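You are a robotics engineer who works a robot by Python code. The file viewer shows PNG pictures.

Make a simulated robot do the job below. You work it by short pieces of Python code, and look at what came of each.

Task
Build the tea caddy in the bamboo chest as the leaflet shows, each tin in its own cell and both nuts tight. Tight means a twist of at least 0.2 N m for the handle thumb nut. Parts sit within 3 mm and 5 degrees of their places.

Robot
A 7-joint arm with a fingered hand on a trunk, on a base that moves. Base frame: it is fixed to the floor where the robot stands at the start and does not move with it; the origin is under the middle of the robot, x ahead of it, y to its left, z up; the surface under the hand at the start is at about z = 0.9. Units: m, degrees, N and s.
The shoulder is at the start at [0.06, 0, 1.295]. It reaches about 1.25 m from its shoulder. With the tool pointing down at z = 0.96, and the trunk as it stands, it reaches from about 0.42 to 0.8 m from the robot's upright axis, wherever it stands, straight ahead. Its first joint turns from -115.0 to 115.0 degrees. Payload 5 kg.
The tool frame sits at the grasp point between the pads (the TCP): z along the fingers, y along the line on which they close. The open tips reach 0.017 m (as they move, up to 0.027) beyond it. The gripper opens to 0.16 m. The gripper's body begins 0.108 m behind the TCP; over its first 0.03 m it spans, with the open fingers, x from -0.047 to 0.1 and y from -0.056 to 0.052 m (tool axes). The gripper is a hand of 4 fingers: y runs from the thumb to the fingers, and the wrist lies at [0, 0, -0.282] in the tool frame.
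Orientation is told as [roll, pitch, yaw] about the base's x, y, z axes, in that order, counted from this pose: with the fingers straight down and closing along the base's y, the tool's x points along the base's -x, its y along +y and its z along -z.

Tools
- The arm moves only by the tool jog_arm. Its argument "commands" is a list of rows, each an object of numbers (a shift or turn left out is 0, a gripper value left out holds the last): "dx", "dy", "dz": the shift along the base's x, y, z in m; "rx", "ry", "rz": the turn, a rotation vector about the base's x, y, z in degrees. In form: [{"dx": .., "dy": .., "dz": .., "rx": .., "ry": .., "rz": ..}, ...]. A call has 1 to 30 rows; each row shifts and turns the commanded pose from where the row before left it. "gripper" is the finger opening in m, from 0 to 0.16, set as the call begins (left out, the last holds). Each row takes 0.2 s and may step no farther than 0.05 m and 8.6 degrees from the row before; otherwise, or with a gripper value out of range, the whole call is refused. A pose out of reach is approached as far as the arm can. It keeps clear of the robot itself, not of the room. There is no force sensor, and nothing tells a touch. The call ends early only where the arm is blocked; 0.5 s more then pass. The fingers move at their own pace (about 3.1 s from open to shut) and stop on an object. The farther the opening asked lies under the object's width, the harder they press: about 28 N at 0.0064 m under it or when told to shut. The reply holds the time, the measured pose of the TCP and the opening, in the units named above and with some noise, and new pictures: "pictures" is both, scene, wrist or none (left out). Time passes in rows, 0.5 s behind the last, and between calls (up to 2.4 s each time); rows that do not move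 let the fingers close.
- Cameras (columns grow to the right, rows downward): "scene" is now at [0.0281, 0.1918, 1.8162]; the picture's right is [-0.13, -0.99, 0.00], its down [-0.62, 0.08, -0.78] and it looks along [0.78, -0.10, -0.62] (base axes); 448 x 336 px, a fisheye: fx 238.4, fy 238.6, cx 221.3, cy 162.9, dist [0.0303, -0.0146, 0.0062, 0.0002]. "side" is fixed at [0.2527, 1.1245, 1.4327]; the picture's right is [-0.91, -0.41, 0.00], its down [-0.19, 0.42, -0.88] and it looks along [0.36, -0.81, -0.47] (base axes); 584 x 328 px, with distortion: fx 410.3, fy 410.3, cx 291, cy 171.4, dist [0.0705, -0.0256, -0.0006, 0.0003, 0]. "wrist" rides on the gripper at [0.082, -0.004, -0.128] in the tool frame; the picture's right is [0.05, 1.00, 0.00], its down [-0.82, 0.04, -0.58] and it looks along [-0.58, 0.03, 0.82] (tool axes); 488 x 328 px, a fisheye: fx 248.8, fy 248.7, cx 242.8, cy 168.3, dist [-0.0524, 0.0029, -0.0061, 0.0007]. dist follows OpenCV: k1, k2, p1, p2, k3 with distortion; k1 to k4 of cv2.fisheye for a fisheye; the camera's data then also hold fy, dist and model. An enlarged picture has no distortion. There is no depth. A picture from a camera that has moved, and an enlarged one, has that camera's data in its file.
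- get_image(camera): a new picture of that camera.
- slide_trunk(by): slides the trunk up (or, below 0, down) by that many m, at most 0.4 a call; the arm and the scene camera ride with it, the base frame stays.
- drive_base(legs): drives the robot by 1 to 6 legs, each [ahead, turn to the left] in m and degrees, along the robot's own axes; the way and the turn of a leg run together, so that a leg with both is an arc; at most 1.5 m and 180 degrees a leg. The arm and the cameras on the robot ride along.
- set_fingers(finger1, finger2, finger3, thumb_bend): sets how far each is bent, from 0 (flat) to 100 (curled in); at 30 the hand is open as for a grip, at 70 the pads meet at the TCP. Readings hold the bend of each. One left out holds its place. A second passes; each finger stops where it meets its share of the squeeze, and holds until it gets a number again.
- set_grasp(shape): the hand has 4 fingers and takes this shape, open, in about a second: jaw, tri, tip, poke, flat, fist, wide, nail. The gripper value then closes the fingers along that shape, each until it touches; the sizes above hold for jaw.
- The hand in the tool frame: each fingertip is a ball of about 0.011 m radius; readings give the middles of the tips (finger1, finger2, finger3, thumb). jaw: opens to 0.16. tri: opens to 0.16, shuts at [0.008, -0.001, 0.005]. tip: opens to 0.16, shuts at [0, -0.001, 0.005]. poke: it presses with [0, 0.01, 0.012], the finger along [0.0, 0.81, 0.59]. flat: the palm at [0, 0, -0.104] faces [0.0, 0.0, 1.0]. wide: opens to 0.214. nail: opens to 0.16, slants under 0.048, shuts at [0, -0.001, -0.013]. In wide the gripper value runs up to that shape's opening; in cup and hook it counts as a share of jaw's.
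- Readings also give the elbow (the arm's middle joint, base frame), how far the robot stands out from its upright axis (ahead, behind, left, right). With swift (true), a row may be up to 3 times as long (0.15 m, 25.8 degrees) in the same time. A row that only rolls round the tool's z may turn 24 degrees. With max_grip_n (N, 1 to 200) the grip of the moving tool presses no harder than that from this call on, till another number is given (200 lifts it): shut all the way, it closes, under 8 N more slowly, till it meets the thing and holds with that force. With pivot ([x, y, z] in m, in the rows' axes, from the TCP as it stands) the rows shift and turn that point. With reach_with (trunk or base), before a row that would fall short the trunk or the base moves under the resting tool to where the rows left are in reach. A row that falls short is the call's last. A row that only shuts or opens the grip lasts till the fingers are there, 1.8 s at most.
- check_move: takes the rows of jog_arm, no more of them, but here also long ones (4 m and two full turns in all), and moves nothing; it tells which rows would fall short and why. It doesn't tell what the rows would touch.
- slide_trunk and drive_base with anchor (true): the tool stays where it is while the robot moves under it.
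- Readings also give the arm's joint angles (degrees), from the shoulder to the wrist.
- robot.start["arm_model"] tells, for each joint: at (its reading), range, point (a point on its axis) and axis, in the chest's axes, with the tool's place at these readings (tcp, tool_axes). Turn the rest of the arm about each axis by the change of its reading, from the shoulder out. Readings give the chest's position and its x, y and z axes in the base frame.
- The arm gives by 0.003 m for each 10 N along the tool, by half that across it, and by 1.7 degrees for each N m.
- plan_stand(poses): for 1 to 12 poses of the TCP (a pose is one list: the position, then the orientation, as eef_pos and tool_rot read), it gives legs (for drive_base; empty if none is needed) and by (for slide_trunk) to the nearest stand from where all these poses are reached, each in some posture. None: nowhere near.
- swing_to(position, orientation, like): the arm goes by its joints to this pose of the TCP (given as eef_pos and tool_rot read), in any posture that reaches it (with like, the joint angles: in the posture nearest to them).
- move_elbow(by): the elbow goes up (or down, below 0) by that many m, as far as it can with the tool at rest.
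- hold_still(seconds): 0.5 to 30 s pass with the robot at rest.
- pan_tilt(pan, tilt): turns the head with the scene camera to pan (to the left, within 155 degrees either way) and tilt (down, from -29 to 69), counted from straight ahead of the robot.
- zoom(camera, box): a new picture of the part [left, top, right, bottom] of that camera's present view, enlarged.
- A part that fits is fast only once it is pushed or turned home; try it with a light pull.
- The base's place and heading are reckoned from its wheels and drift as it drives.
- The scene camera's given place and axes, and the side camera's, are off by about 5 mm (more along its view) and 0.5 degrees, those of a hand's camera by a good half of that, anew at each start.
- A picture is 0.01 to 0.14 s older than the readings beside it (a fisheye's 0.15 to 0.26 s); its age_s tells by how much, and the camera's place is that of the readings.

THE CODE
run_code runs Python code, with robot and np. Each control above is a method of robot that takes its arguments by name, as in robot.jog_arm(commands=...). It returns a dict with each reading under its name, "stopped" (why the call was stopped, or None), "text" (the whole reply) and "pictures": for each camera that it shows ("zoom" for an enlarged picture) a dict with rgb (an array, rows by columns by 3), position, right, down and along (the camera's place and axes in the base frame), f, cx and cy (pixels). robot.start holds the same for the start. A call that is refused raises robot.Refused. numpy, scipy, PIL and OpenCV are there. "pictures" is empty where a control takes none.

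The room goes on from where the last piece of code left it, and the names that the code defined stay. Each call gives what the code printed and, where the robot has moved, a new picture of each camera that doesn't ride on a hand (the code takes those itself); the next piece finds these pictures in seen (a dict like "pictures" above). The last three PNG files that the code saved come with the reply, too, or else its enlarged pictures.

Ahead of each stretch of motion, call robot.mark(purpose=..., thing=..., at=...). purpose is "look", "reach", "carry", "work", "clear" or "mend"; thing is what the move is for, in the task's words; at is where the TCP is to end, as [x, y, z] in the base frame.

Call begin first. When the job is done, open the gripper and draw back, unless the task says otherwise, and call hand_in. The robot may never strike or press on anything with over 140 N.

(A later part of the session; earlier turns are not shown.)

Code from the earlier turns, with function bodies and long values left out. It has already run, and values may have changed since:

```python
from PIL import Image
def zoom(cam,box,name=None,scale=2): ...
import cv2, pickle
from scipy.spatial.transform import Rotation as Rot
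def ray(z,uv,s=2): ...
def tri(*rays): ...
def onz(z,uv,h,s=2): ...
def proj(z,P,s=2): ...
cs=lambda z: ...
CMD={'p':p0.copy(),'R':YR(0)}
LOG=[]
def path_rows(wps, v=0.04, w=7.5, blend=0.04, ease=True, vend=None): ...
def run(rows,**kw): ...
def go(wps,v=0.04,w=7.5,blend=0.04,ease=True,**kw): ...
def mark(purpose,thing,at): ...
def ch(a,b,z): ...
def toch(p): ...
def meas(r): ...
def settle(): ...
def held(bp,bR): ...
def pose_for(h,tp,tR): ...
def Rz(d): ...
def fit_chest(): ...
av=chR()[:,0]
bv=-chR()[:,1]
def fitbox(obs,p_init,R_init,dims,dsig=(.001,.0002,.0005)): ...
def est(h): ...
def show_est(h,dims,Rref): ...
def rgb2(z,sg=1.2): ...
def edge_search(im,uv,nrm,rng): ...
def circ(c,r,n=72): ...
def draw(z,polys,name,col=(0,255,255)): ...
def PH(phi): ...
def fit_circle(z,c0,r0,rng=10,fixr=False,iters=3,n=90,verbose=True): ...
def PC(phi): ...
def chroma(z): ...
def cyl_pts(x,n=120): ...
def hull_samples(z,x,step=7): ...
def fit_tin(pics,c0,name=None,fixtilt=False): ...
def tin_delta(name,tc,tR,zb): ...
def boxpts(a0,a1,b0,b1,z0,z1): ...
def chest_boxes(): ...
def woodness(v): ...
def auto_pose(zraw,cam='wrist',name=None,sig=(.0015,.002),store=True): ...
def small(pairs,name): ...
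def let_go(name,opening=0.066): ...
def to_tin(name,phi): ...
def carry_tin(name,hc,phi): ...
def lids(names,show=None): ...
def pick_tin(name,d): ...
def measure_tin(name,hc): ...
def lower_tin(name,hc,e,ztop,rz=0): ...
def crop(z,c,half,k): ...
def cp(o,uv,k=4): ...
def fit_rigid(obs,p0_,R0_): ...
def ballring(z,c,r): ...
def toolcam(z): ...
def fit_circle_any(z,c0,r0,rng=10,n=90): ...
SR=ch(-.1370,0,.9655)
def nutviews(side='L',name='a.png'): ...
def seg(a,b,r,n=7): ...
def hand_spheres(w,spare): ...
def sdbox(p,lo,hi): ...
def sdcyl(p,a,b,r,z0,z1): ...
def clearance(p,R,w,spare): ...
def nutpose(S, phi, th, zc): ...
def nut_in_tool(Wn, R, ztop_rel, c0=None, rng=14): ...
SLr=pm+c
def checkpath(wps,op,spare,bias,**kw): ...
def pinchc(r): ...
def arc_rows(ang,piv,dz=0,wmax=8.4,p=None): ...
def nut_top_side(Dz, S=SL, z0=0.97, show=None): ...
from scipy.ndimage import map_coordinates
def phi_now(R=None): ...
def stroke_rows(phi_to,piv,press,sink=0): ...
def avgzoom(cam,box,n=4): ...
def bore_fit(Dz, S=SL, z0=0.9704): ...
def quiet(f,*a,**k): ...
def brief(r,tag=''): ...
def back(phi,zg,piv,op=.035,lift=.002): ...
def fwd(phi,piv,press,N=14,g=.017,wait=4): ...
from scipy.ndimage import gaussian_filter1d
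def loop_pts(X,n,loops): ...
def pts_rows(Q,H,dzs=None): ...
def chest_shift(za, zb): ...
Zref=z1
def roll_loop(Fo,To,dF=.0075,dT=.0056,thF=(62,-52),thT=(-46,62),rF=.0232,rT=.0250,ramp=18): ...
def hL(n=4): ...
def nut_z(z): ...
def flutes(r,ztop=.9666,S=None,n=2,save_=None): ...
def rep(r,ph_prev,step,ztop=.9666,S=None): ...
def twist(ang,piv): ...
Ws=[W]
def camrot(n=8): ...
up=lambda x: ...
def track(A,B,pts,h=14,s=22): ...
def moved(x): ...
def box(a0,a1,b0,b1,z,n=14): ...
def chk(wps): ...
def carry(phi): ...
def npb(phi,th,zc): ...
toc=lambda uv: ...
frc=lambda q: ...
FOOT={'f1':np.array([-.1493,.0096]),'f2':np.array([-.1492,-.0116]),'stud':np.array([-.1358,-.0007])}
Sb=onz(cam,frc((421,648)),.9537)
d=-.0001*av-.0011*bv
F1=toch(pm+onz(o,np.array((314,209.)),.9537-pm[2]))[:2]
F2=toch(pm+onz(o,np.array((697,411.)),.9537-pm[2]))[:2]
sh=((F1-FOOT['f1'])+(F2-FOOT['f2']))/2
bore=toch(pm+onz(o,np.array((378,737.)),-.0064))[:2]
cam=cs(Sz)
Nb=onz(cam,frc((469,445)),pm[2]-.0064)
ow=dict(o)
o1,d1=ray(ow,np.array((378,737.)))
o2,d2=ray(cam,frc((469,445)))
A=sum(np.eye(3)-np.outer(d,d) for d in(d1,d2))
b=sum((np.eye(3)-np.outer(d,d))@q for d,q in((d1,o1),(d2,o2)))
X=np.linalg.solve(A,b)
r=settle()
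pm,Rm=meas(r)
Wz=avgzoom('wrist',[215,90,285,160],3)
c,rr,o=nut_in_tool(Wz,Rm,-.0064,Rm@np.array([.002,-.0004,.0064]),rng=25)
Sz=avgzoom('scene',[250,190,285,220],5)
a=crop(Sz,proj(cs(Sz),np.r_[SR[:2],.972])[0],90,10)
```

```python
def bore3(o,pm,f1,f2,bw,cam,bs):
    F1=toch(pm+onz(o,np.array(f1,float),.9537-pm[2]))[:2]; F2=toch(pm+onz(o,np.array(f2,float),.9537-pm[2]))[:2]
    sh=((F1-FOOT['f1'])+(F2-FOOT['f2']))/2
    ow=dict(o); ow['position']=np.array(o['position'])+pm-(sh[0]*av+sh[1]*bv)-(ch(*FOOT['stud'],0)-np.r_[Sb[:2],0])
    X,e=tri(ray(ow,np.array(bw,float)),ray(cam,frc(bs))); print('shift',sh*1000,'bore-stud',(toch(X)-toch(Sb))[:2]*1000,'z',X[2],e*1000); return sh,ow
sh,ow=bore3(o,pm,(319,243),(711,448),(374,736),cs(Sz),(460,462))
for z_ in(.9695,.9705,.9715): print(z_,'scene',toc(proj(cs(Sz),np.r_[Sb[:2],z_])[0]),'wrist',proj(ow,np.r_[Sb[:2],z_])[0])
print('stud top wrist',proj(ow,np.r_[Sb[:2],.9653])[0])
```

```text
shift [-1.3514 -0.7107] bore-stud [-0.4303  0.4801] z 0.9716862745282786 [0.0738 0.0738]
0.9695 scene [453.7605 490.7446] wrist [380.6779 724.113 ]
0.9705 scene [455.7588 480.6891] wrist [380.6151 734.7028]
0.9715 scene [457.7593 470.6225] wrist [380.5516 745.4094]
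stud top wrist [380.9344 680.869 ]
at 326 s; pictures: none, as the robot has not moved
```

```python
PIVR=CMD['p']+c; PIVR[2]=0; SRr=pm+c
mark('work','right thumb nut',list(np.round(pm,4)))
def phi_now(R=None):
    R=CMD['R'] if R is None else R; y=R[:,1]; return np.degrees(np.arctan2(y@av,y@bv))%360
rows=[{'dz':-.0012}]+stroke_rows(162,PIVR,.0005,.0002)
p=CMD['p'].copy(); R=CMD['R'].copy(); out=[]
for q in rows:
    p=p+np.array([q.get('dx',0),q.get('dy',0),q.get('dz',0)]); R=Rot.from_rotvec([0,0,q.get('rz',0)],degrees=True).as_matrix()@R
    m=clearance(np.r_[(p-(CMD['p']-pm))[:2],.9762],R,.021,1); out.append('%.0f%s'%(m[0]*1000,m[1][:2]))
print(out)
r=quiet(run,rows,max_grip_n=12); brief(r,'start'); pm,Rm=meas(r)
Wz=avgzoom('wrist',[215,90,285,160],3); Image.fromarray(np.clip(Wz['rgb']*1.5,0,255).astype(np.uint8)).resize((976,976),Image.LANCZOS).save('a.png')
c,rr,o=nut_in_tool(Wz,Rm,-.0064,Rm@np.array([.002,-.0004,.0064]),rng=25); print('nut',c,rr,Rm.T@c,toch(pm+c))
Sz=avgzoom('scene',[250,190,285,220],5); 
a=crop(Sz,proj(cs(Sz),np.r_[SR[:2],.972])[0],90,10); Image.fromarray(np.clip(a*1.5,0,255).astype(np.uint8)).save('b.png')
```

```text
['4up', '4up', '4up', '4up', '4up', '4up', '4up', '4up']
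start t 328.1 z 0.9763 err [ 0.9 -1.8  3.3] rot [ 0.11 -0.09 -0.18] w 0.02 tips [-0.0005, 0.0189, 0.0069] [-0.0001, -0.022, 0.0041]
nut [ 0.001  -0.0015 -0.0064] 0.012168691156557375 [ 0.0016 -0.0009  0.0064] [-0.1359 -0.0001  0.9699]
crop origin (2x px) 368 380 zoom 5.0
at 328 s; pictures: scene, side, a.png, b.png
```

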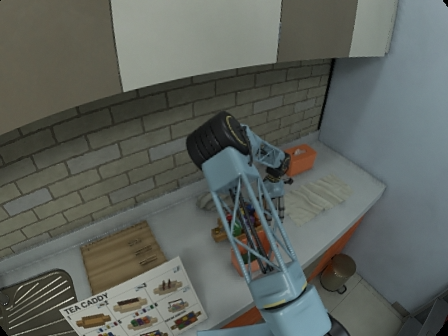

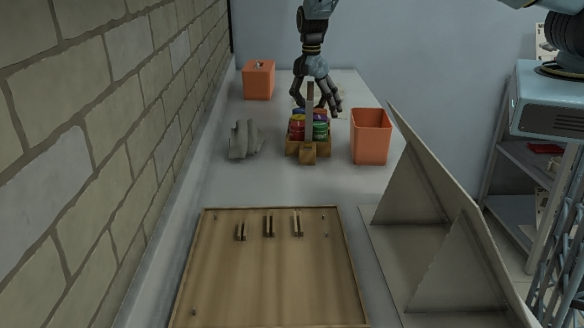

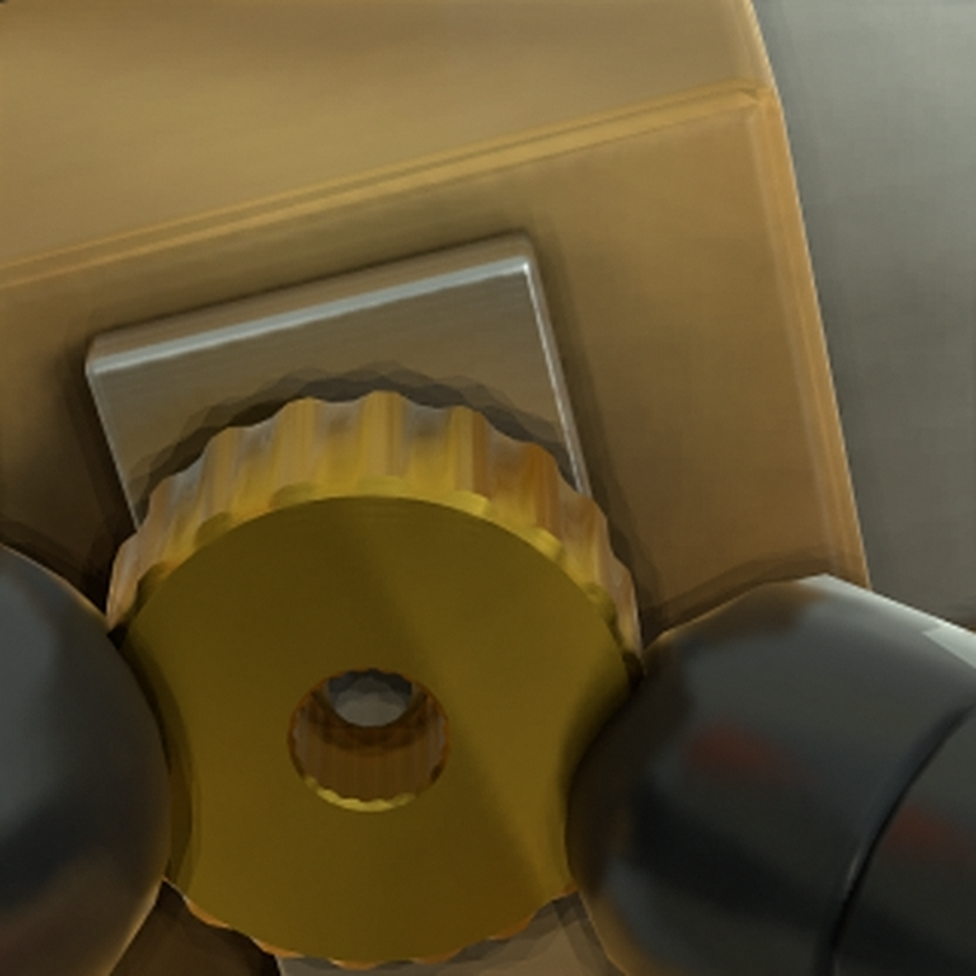

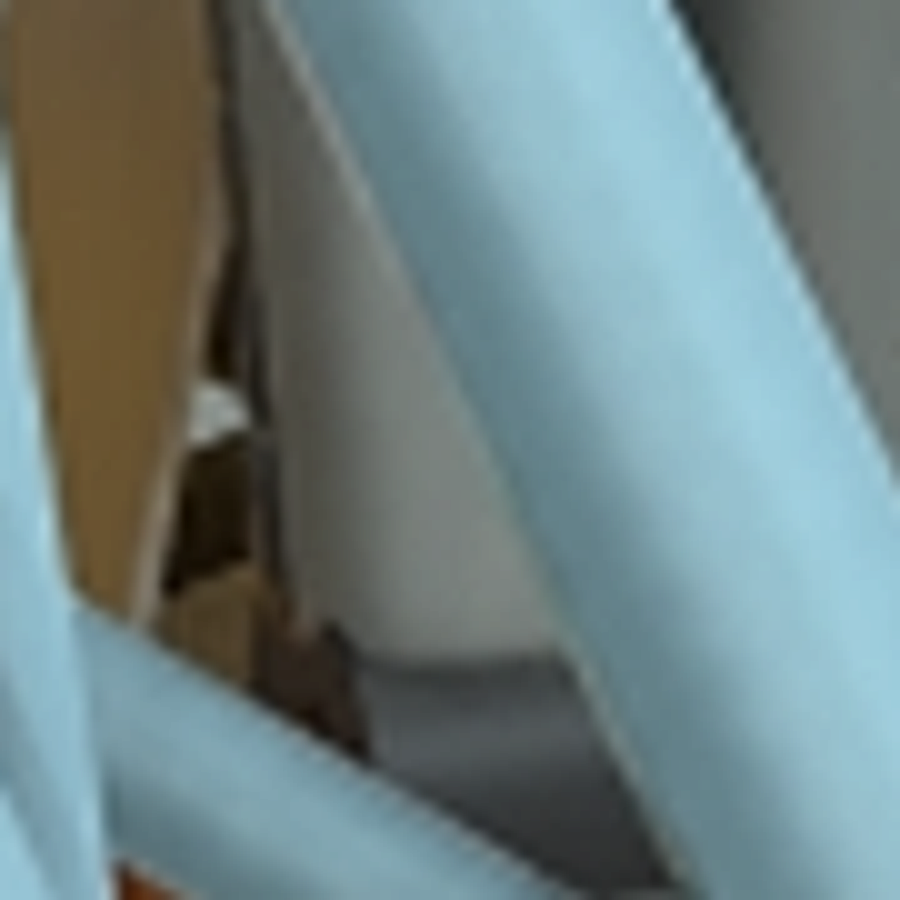

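```python
PIVR=CMD['p']+c; PIVR[2]=0; SRr=pm+c
pa_,Ra_=nutpose(PIVR,170,9,0); pa_[2]=.9755
pb_,Rb_=nutpose(PIVR,186,22,0); pb_[2]=.9728
pre=[{'dz':.0008},{'dz':.0008},{'dz':.0005}]
sav=dict(CMD); CMD['p']=CMD['p']+[0,0,.0021]
rows=pre+path_rows([(pa_,Ra_),(pb_,Rb_)],v=.006,w=6.5,blend=.003); checkpath([(pa_,Ra_),(pb_,Rb_)],.032,0,np.array([-.0005,.002,0]),v=.006,w=6.5,blend=.003)
CMD.update(sav)
r=quiet(run,rows,gripper=.0315); brief(r,'lean'); r=settle(); pm,Rm=meas(r)
Wz=avgzoom('wrist',[185,85,305,195],3); Image.fromarray(np.clip(Wz['rgb']*1.5,0,255).astype(np.uint8)).resize((976,976),Image.LANCZOS).save('a.png')
c,rr,o=nut_in_tool(Wz,Rm,.9703-pm[2],SRr-pm,rng=25); print('nut',c,rr,pm+c,SRr)
f,t_=pinchc(r); print('finger',f,'thumb',t_,'mid-nut',((f+t_)/2-(pm+c))@av*1000,((f+t_)/2-(pm+c))@bv*1000)
Sz=avgzoom('scene',[250,190,285,220],5); 
a=crop(Sz,proj(cs(Sz),np.r_[SR[:2],.972])[0],90,10); Image.fromarray(np.clip(a*1.5,0,255).astype(np.uint8)).save('b.png')
```

```text
4up 7up 12up 18ba 23up 22up 21up
lean t 331.3 z 0.9739 err [-1.4 -2.8  1.1] rot [-0.13  0.25 -0.47] w 0.0323 tips [-0.0002, 0.0259, 0.0064] [-0.0003, -0.0292, 0.0045]
t 331.8 stopped None ntz [ 0.6162 -0.4455  0.9733] err mm [-0.4137 -3.6157  0.5   ] rot err [-0.0844  0.1651 -0.5045] w 0.0323 bend [2.0, 62.0, 2.0, 62.0]
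  joints [-7.0, 61.8, -38.9, 83.9, 51.8, 72.2, 103.6] elbow ntz [ 0.4761 -0.2     1.4995]
nut [ 0.0009  0.0036 -0.003 ] 0.012208274945942607 [ 0.75   -0.1267  0.9703] [ 0.7504 -0.1263  0.9699]
finger [ 0.7248 -0.1397  0.9675] thumb [ 0.7742 -0.1154  0.9691] mid-nut -0.6254017435411502 -0.7893238502510781
crop origin (2x px) 368 382 zoom 5.0
at 332 s; pictures: scene, side, a.png, b.png
```

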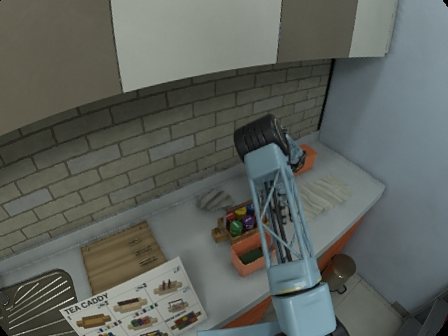

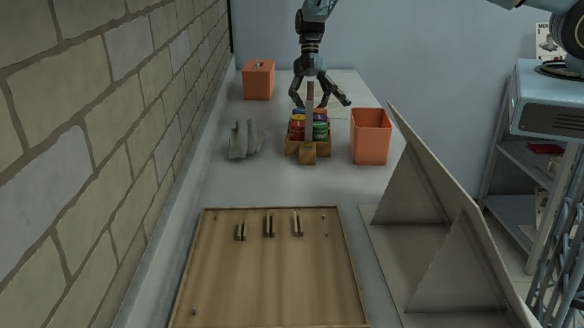

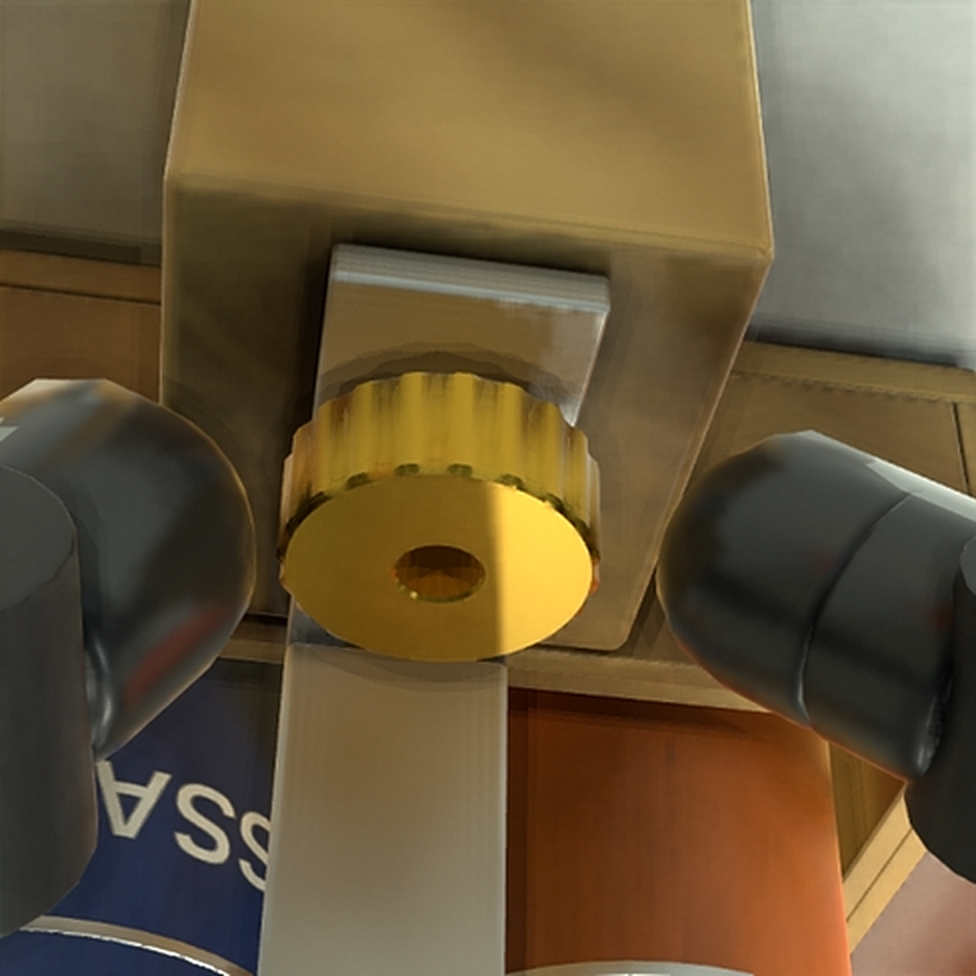

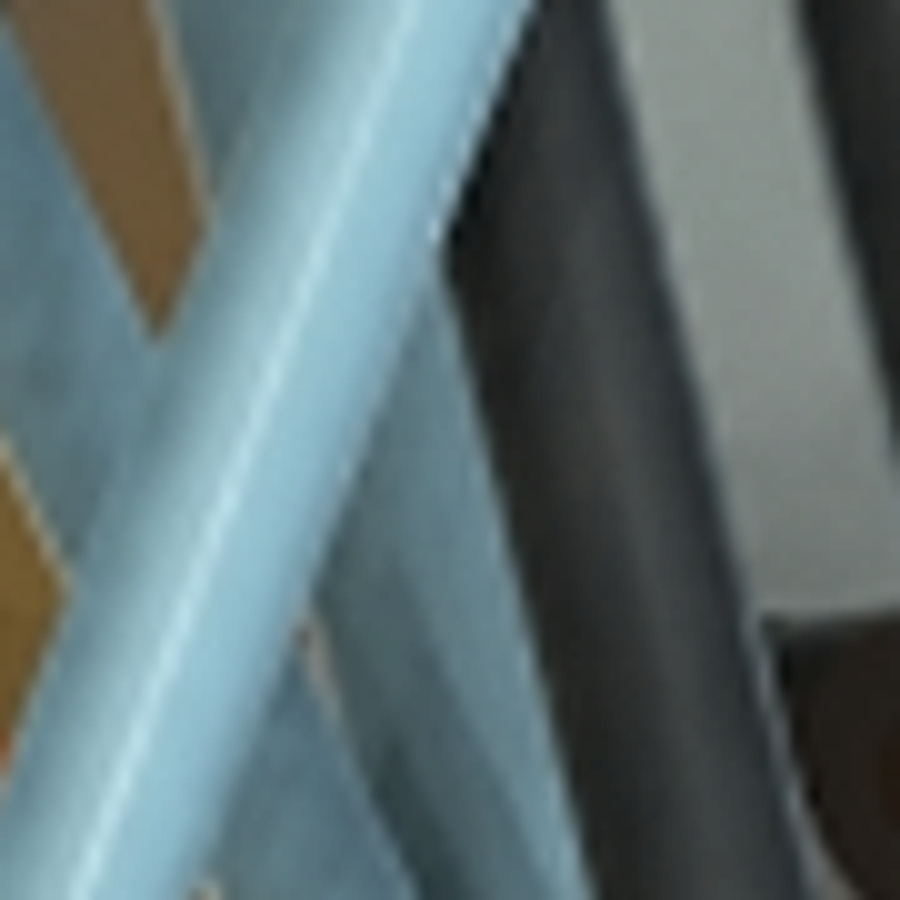

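```python
def hR(r,zg,n=3):
    pm,Rm=meas(r); W=avgzoom('wrist',[205,85,315,195],n)
    best=None
    c,rr,o=nut_in_tool(W,Rm,zg-pm[2],SRr-pm,rng=30); c,rr,o=nut_in_tool(W,Rm,zg-pm[2],c,rng=10)
    im=cv2.resize(np.asarray(W['rgb']).astype(np.float32),None,fx=2,fy=2,interpolation=cv2.INTER_CUBIC); g=cv2.GaussianBlur(im[...,2]-.5*im[...,0],(0,0),1)
    # the foot's end: where its steel face meets the ear (z 0.9497)
    as_=np.arange(-.024,-.007,.00005); base=np.r_[c[:2],.9497-pm[2]]
    pr=np.mean([map_coordinates(g,proj(o,base+as_[:,None]*av+b_*bv)[:,::-1].T,order=1) for b_ in np.linspace(-.007,.007,15)],0)
    d=np.gradient(gaussian_filter1d(pr,2)); i=np.argmax(d>.6*d.max()); i+=np.argmax(d[i:i+15]); ae=base@av+as_[i]
    cp_=np.array(o['position']); dr=c-cp_; s=(ae+.0135-cp_@av)/(dr@av); z=(cp_+s*dr)[2]+pm[2]
    return z,rr,W
z0R,rr,W0=hR(LOG[-1][1],.9703); print(z0R,rr,hR(LOG[-1][1],.9695)[:2])
yv=np.array([np.sin(np.radians(6)),np.cos(np.radians(6))])
FoR=yv*(.0232+.0046)+[.0004,0]; ToR=-yv*(.0250+.00185)+[.0004,0]
XR=-roll_loop(FoR,ToR); Q,L=loop_pts(XR,20,2); H0=CMD['p'].copy()
out=[]
for q in Q[:21]:
    m=clearance(pm+q[0]*av+q[1]*bv,Rm,.032,0); out.append('%.0f%s'%(m[0]*1000,m[1][:2]))
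print(' '.join(out))
Q=np.vstack([Q[:1]*.6,Q[1:]])
r=quiet(run,pts_rows(Q,H0,np.linspace(0,-.0003,len(Q)))); brief(r)
z_,rr,W=hR(r,.9693); print('top',z_,'sank',(z0R-z_)*1000,rr); z6,h=hL(3); print('left ear shift',chest_shift(Zref,z6))
Image.fromarray(np.hstack([np.clip(w['rgb']*1.4,0,255).astype(np.uint8) for w in (W0,W)])).resize((1952,976),Image.LANCZOS).save('a.png')
```

```text
0.9706456950795744 0.012152897569480212 (np.float64(0.9706523042509883), np.float64(0.012259648864906034))
23up 16up 9up 6up 8di 5up 4up 10up 17up 24up 30up 35up 42up 43up 42up 42up 44up 41up 35up 29up 23up
 t 341.0 z 0.9732 err [-1.6 -3.1  0.7] rot [-0.09  0.16 -0.1 ] w 0.0336 tips [0.0006, 0.0294, 0.0069] [0.0001, -0.0278, 0.0035]
top 0.9694996633838336 sank 1.1460316957407901 0.012012447959299677
left ear shift [-2.6  -2.34]
at 341 s; pictures: scene, side, a.png
```

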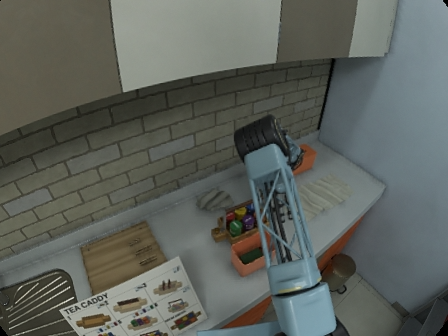

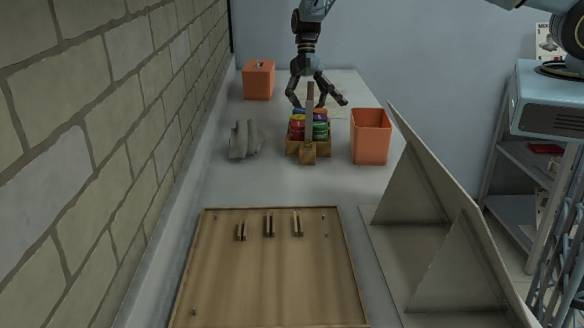

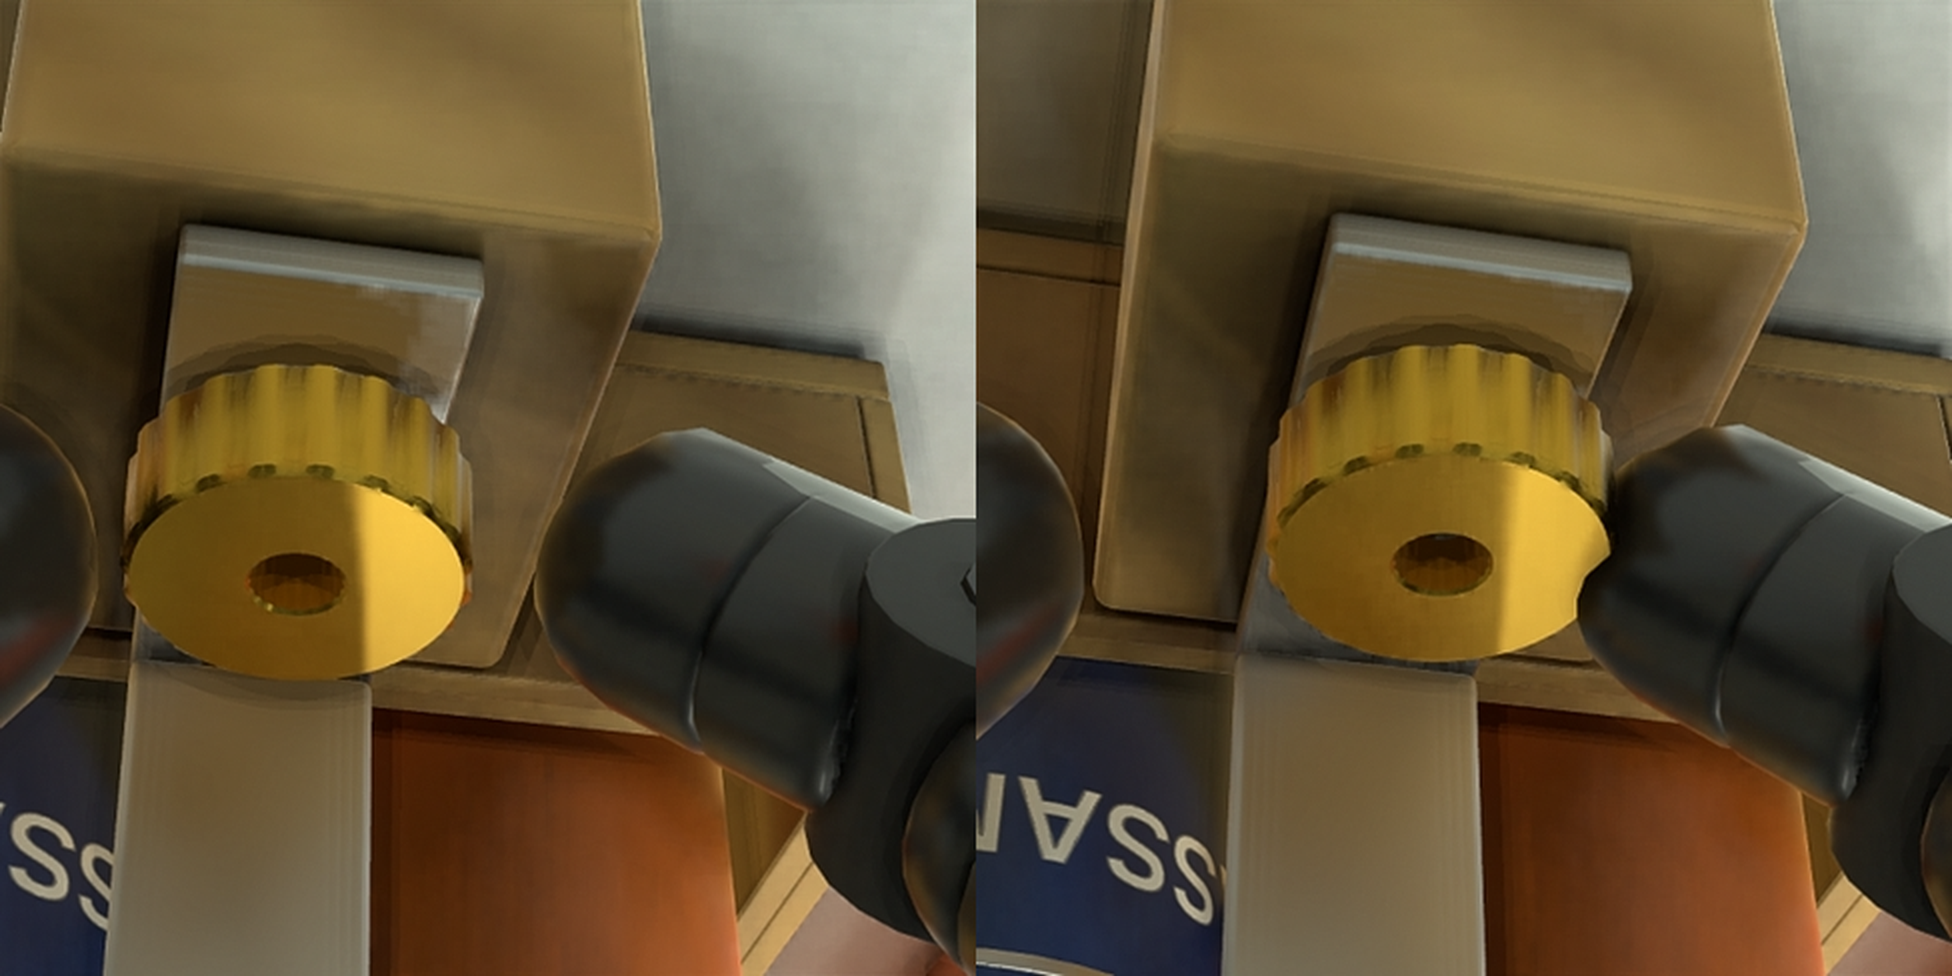

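```python
Q3,_=loop_pts(XR,20,3); Q1,_=loop_pts(XR,20,1)
r=quiet(run,pts_rows(Q3[1:],H0,np.linspace(-.0003,-.0007,60))); brief(r)
zp,rr,W=hR(r,.9678); print('top',zp,'sank',(z0R-zp)*1000,rr)
for i in range(4):
    r=quiet(run,pts_rows(Q1[1:],H0,np.full(20,-.0007))); brief(r)
    z_,rr,W=hR(r,zp-.0004); print('top %.5f step %.2f total %.2f'%(z_,(zp-z_)*1000,(z0R-z_)*1000),rr); d=zp-z_; zp=z_
    if r['stopped'] or d<.0003 or z0R-z_>.00385: break
z6,h=hL(3); print('left ear shift',chest_shift(Zref,z6))
Image.fromarray(np.hstack([np.clip(w['rgb']*1.4,0,255).astype(np.uint8) for w in (W0,W)])).resize((1952,976),Image.LANCZOS).save('a.png')
```

```text
t 354.0 z 0.9732 err [-2.3 -3.8  1.1] rot [-0.04  0.29 -0.07] w 0.0343 tips [0.0004, 0.0309, 0.0073] [0.0002, -0.0285, 0.0046]
top 0.9684013472124879 sank 2.2443478670864936 0.012115139397324195
 t 358.5 z 0.9737 err [-3.4 -4.7  1.6] rot [-0.04  0.29 -0.07] w 0.0332 tips [0.0003, 0.0302, 0.0077] [0.0002, -0.0285, 0.0046]
top 0.96804 step 0.36 total 2.60 0.012044256463805303
 t 363.0 z 0.9734 err [-3.  -4.3  1.3] rot [-0.04  0.29 -0.07] w 0.0331 tips [0.0, 0.0305, 0.0067] [0.0002, -0.0285, 0.0046]
top 0.96752 step 0.52 total 3.13 0.01203101564405226
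 t 367.5 z 0.9730 err [-4.5 -3.3  0.9] rot [-0.04  0.29 -0.07] w 0.0318 tips [0.0, 0.0292, 0.007] [0.0002, -0.0285, 0.0046]
top 0.96704 step 0.48 total 3.61 0.011987485291257647
 t 372.0 z 0.9728 err [-2.7 -4.9  0.7] rot [-0.04  0.29 -0.07] w 0.0326 tips [0.0001, 0.0303, 0.0075] [0.0002, -0.0285, 0.0046]
top 0.96656 step 0.48 total 4.09 0.01195899060620396
left ear shift [-2.9  -2.68]
at 372 s; pictures: scene, side, a.png
```

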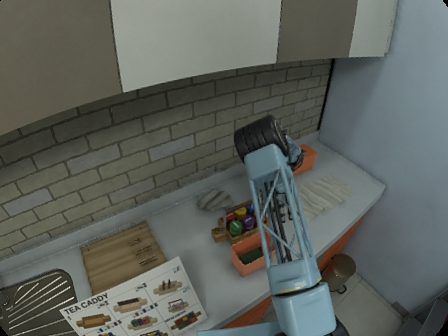

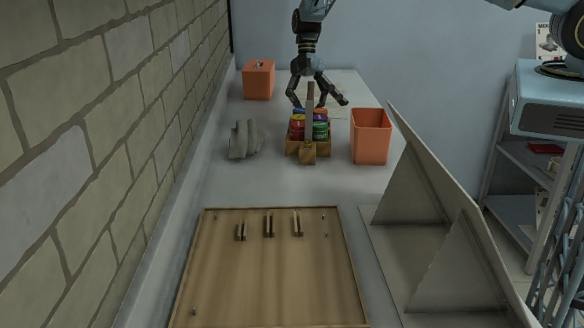

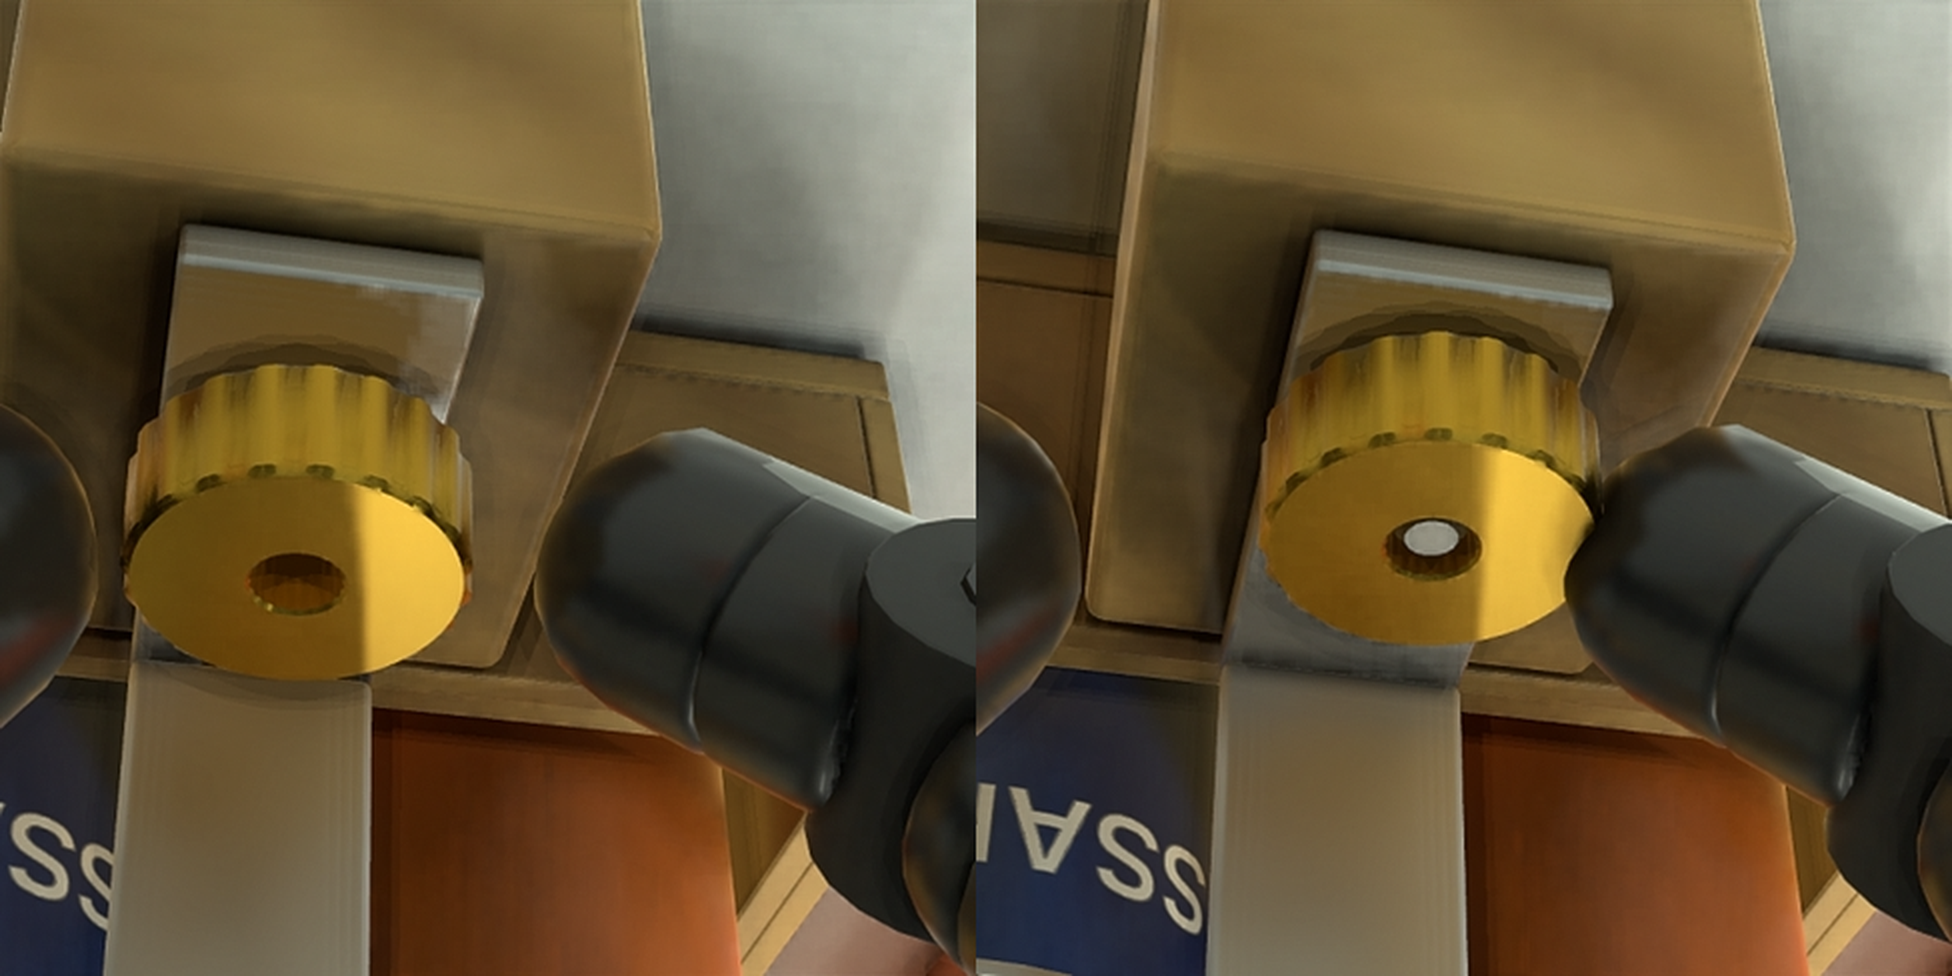

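```python
def stud_depth(W,Rm,c0):
    c,rr,o=nut_in_tool(W,Rm,c0[2],c0,rng=30); c,rr,o=nut_in_tool(W,Rm,c0[2],c,rng=10)
    im=cv2.resize(np.asarray(W['rgb']).astype(np.float32),None,fx=2,fy=2,interpolation=cv2.INTER_CUBIC)
    u0=proj(o,c)[0]; k=np.linalg.norm(proj(o,c+.001*np.array(o['right']))[0]-u0)
    yy,xx=np.mgrid[:im.shape[0],:im.shape[1]]; roi=np.hypot(xx-u0[0],yy-u0[1])<4.2*k
    B=cv2.GaussianBlur(im[...,2],(0,0),1); m=roi&(B>.6*B[roi].max()); us=np.array([xx[m].mean(),yy[m].mean()])
    cb,rb=fit_circle(o,c,.0035,8,verbose=False)
    return [(proj(o,q)[0][1]-us[1])/(proj(o,q)[0][1]-proj(o,q-[0,0,.001])[0][1]) for q in(c,cb)],rb
Wz=avgzoom('wrist',[225,95,305,175],3); pm,Rm=meas(LOG[-1][1])
print('right',stud_depth(Wz,Rm,np.r_[(SRr-pm)[:2],.9666-pm[2]]))
lg=[l[1] for l in LOG if abs(l[1]['time']-300.3)<.05 or abs(l[1]['time']-301.1)<.05]
for w,l in zip(Ws,lg):
    p_,R_=meas(l); print('left',stud_depth(w,R_,np.r_[(SLr-p_)[:2],.9666-p_[2]]))
Image.fromarray(np.hstack([np.clip(w['rgb']*1.4,0,255).astype(np.uint8) for w in (Ws[0],Wz)])).resize((1952,976),Image.LANCZOS).save('a.png')
```

```text
right ([np.float64(0.8352727826764531), np.float64(1.157309139242823)], np.float64(0.0035744580031072774))
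left ([np.float64(0.9352093018807979), np.float64(0.6216385880021436)], np.float64(0.003348007904347414))
left ([np.float64(0.8302894307097297), np.float64(0.9463164480334473)], np.float64(0.0033740638452053493))
at 372 s; pictures: a.png
```

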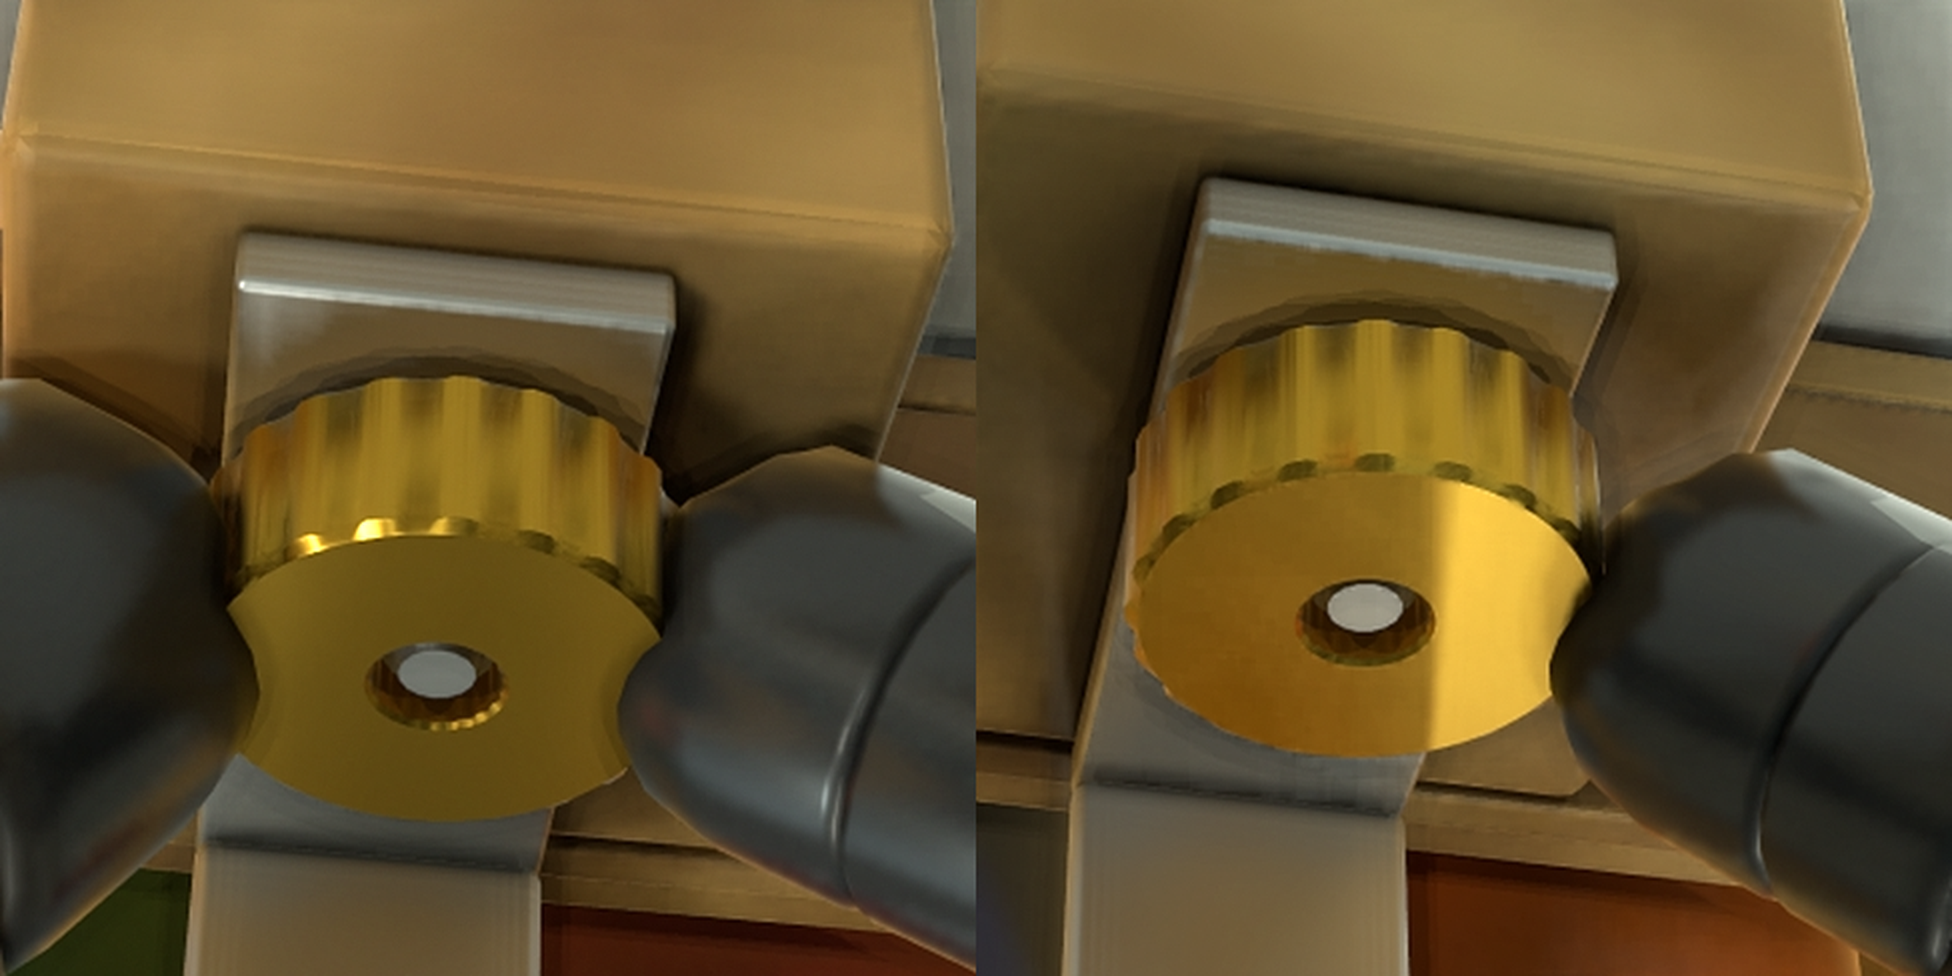

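```python
r=quiet(run,pts_rows(Q1[1:],H0,np.full(20,-.0007))); brief(r)
z_,rr,W=hR(r,.9664); print('top %.5f step %.2f total %.2f'%(z_,(zp-z_)*1000,(z0R-z_)*1000),rr); zp=z_
Wz=avgzoom('wrist',[225,95,305,175],3); pm,Rm=meas(r)
print('right',stud_depth(Wz,Rm,np.r_[(SRr-pm)[:2],.9666-pm[2]]))
c,rr,o=nut_in_tool(Wz,Rm,.9666-pm[2],SRr-pm,rng=30); print(pm+c,CMD['p']+c,PIVR)
Image.fromarray(np.hstack([np.clip(w['rgb']*1.4,0,255).astype(np.uint8) for w in (Ws[0],Wz)])).resize((1952,976),Image.LANCZOS).save('a.png')
```

```text
t 376.5 z 0.9747 err [-2.4 -4.3  2.6] rot [-0.04  0.29 -0.07] w 0.0327 tips [0.0001, 0.0303, 0.0075] [-0.0005, -0.0287, 0.0045]
top 0.96673 step -0.17 total 3.91 0.012102492408541676
right ([np.float64(0.8531760376578864), np.float64(0.8736647680938152)], np.float64(0.0036637138317129774))
[ 0.7487 -0.1268  0.9666] [ 0.7511 -0.1225  0.964 ] [ 0.7495 -0.1246  0.    ]
at 376 s; pictures: scene, side, a.png
```

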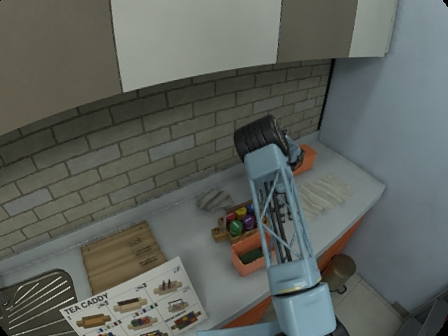

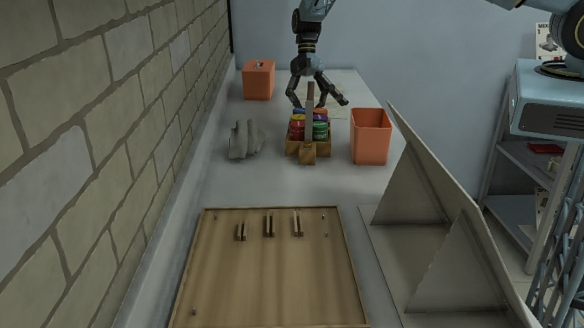

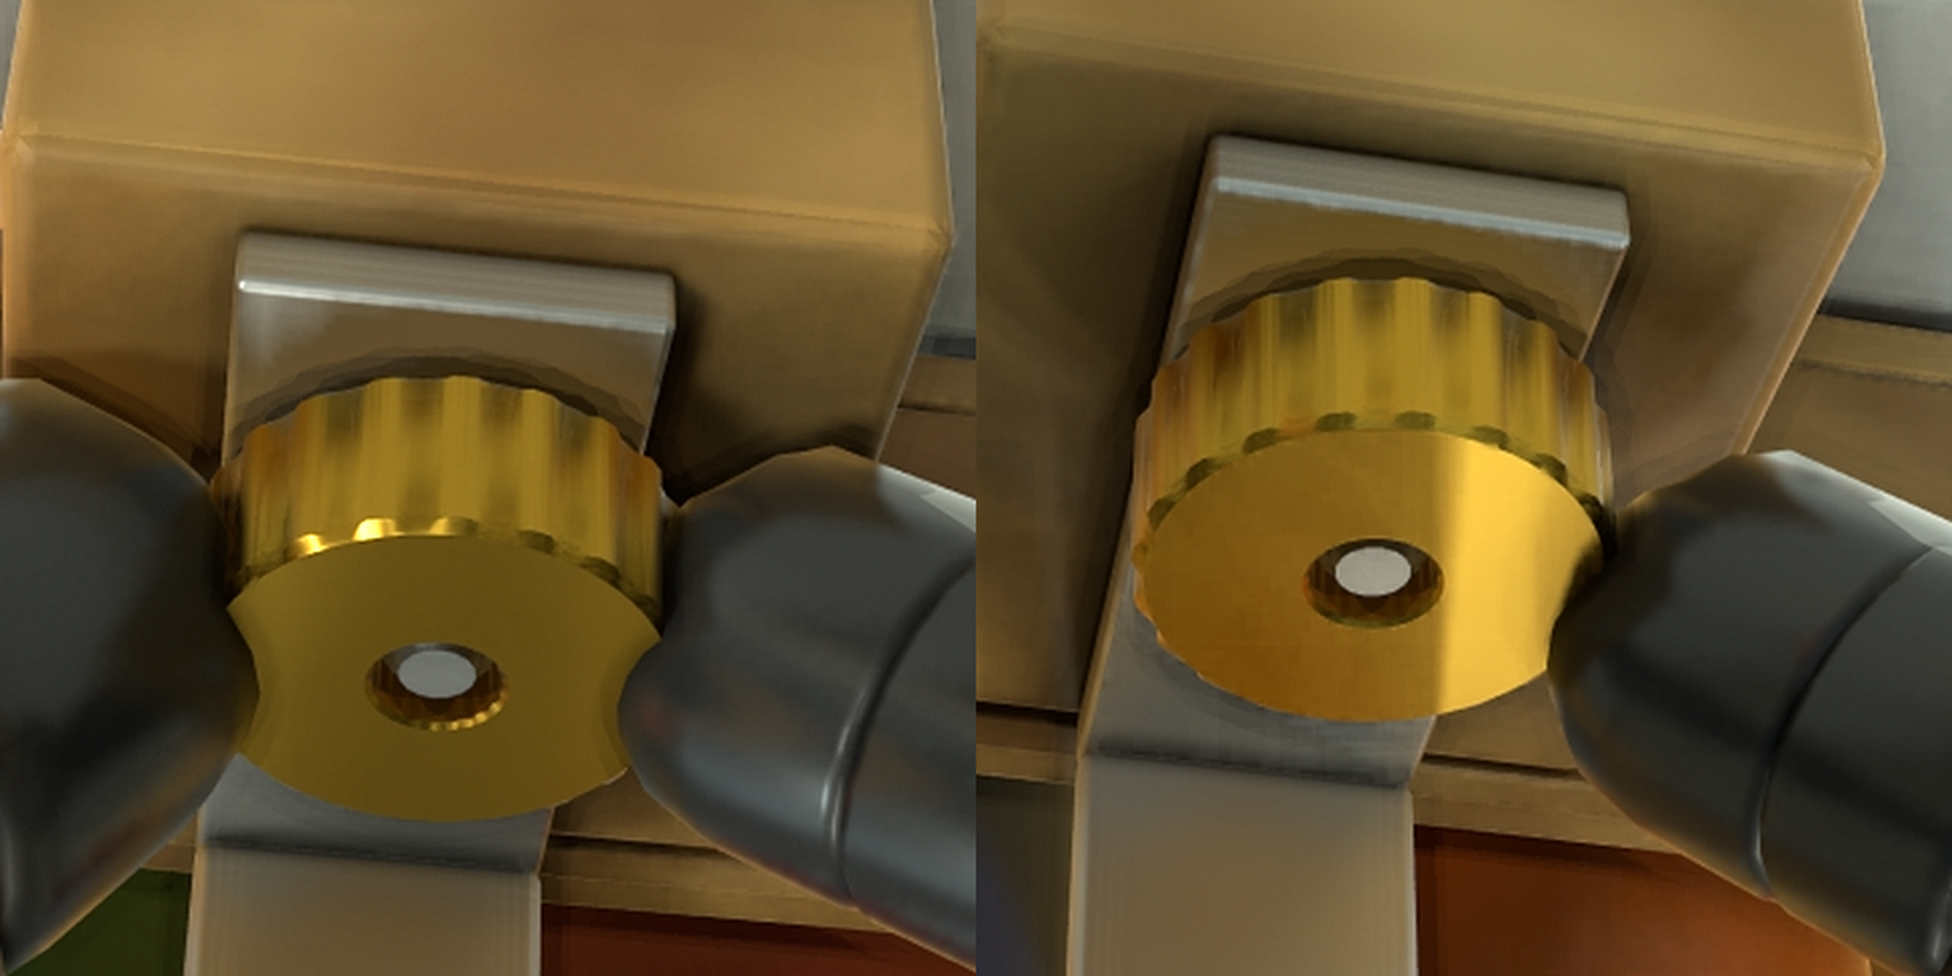

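```python
PIVR=PIVR+.0007*av
pT,RT=nutpose(PIVR,210,22,0); pT[2]=.9686
pmid_,Rmid=nutpose(PIVR,194,22,0); pmid_[2]=.971
checkpath([(pmid_,Rmid),(pT,RT)],.033,0,np.array([.001,.003,0]),v=.006,w=7.5,blend=.004)
r=quiet(go,[(pmid_,Rmid),(pT,RT)],v=.006,w=7.5,blend=.004); brief(r)
pm,Rm=meas(r); SRr=np.array([.749,-.1268,.9666])
ph,amp,cN,rr,W=flutes(r,.9666,SRr); print(ph,amp,cN,rr)
f,t_=pinchc(r); m=(f+t_)/2-cN; xh=np.cross(Rm[:,1],[0,0,-1]); print('finger',f,'thumb',t_,'mid-nut x,y',m@xh*1000,m@Rm[:,1]*1000)
Wn=zoom('wrist',[185,75,305,195],'a.png')
```

```text
22di 19up 15up 12up 10up 9up
 t 378.1 z 0.9716 err [-2.3 -4.   3. ] rot [-0.07  0.06 -0.24] w 0.0309 tips [-0.0003, 0.025, 0.0053] [-0.0005, -0.0287, 0.0045]
4.973149510147806 0.25970406534726265 [ 0.7458 -0.1275  0.9666] 0.012211114764192225
finger [ 0.7303 -0.148   0.9668] thumb [ 0.7641 -0.1062  0.9676] mid-nut x,y 0.8215969319583203 -1.208771464616173
at 378 s; pictures: scene, side, a.png
```

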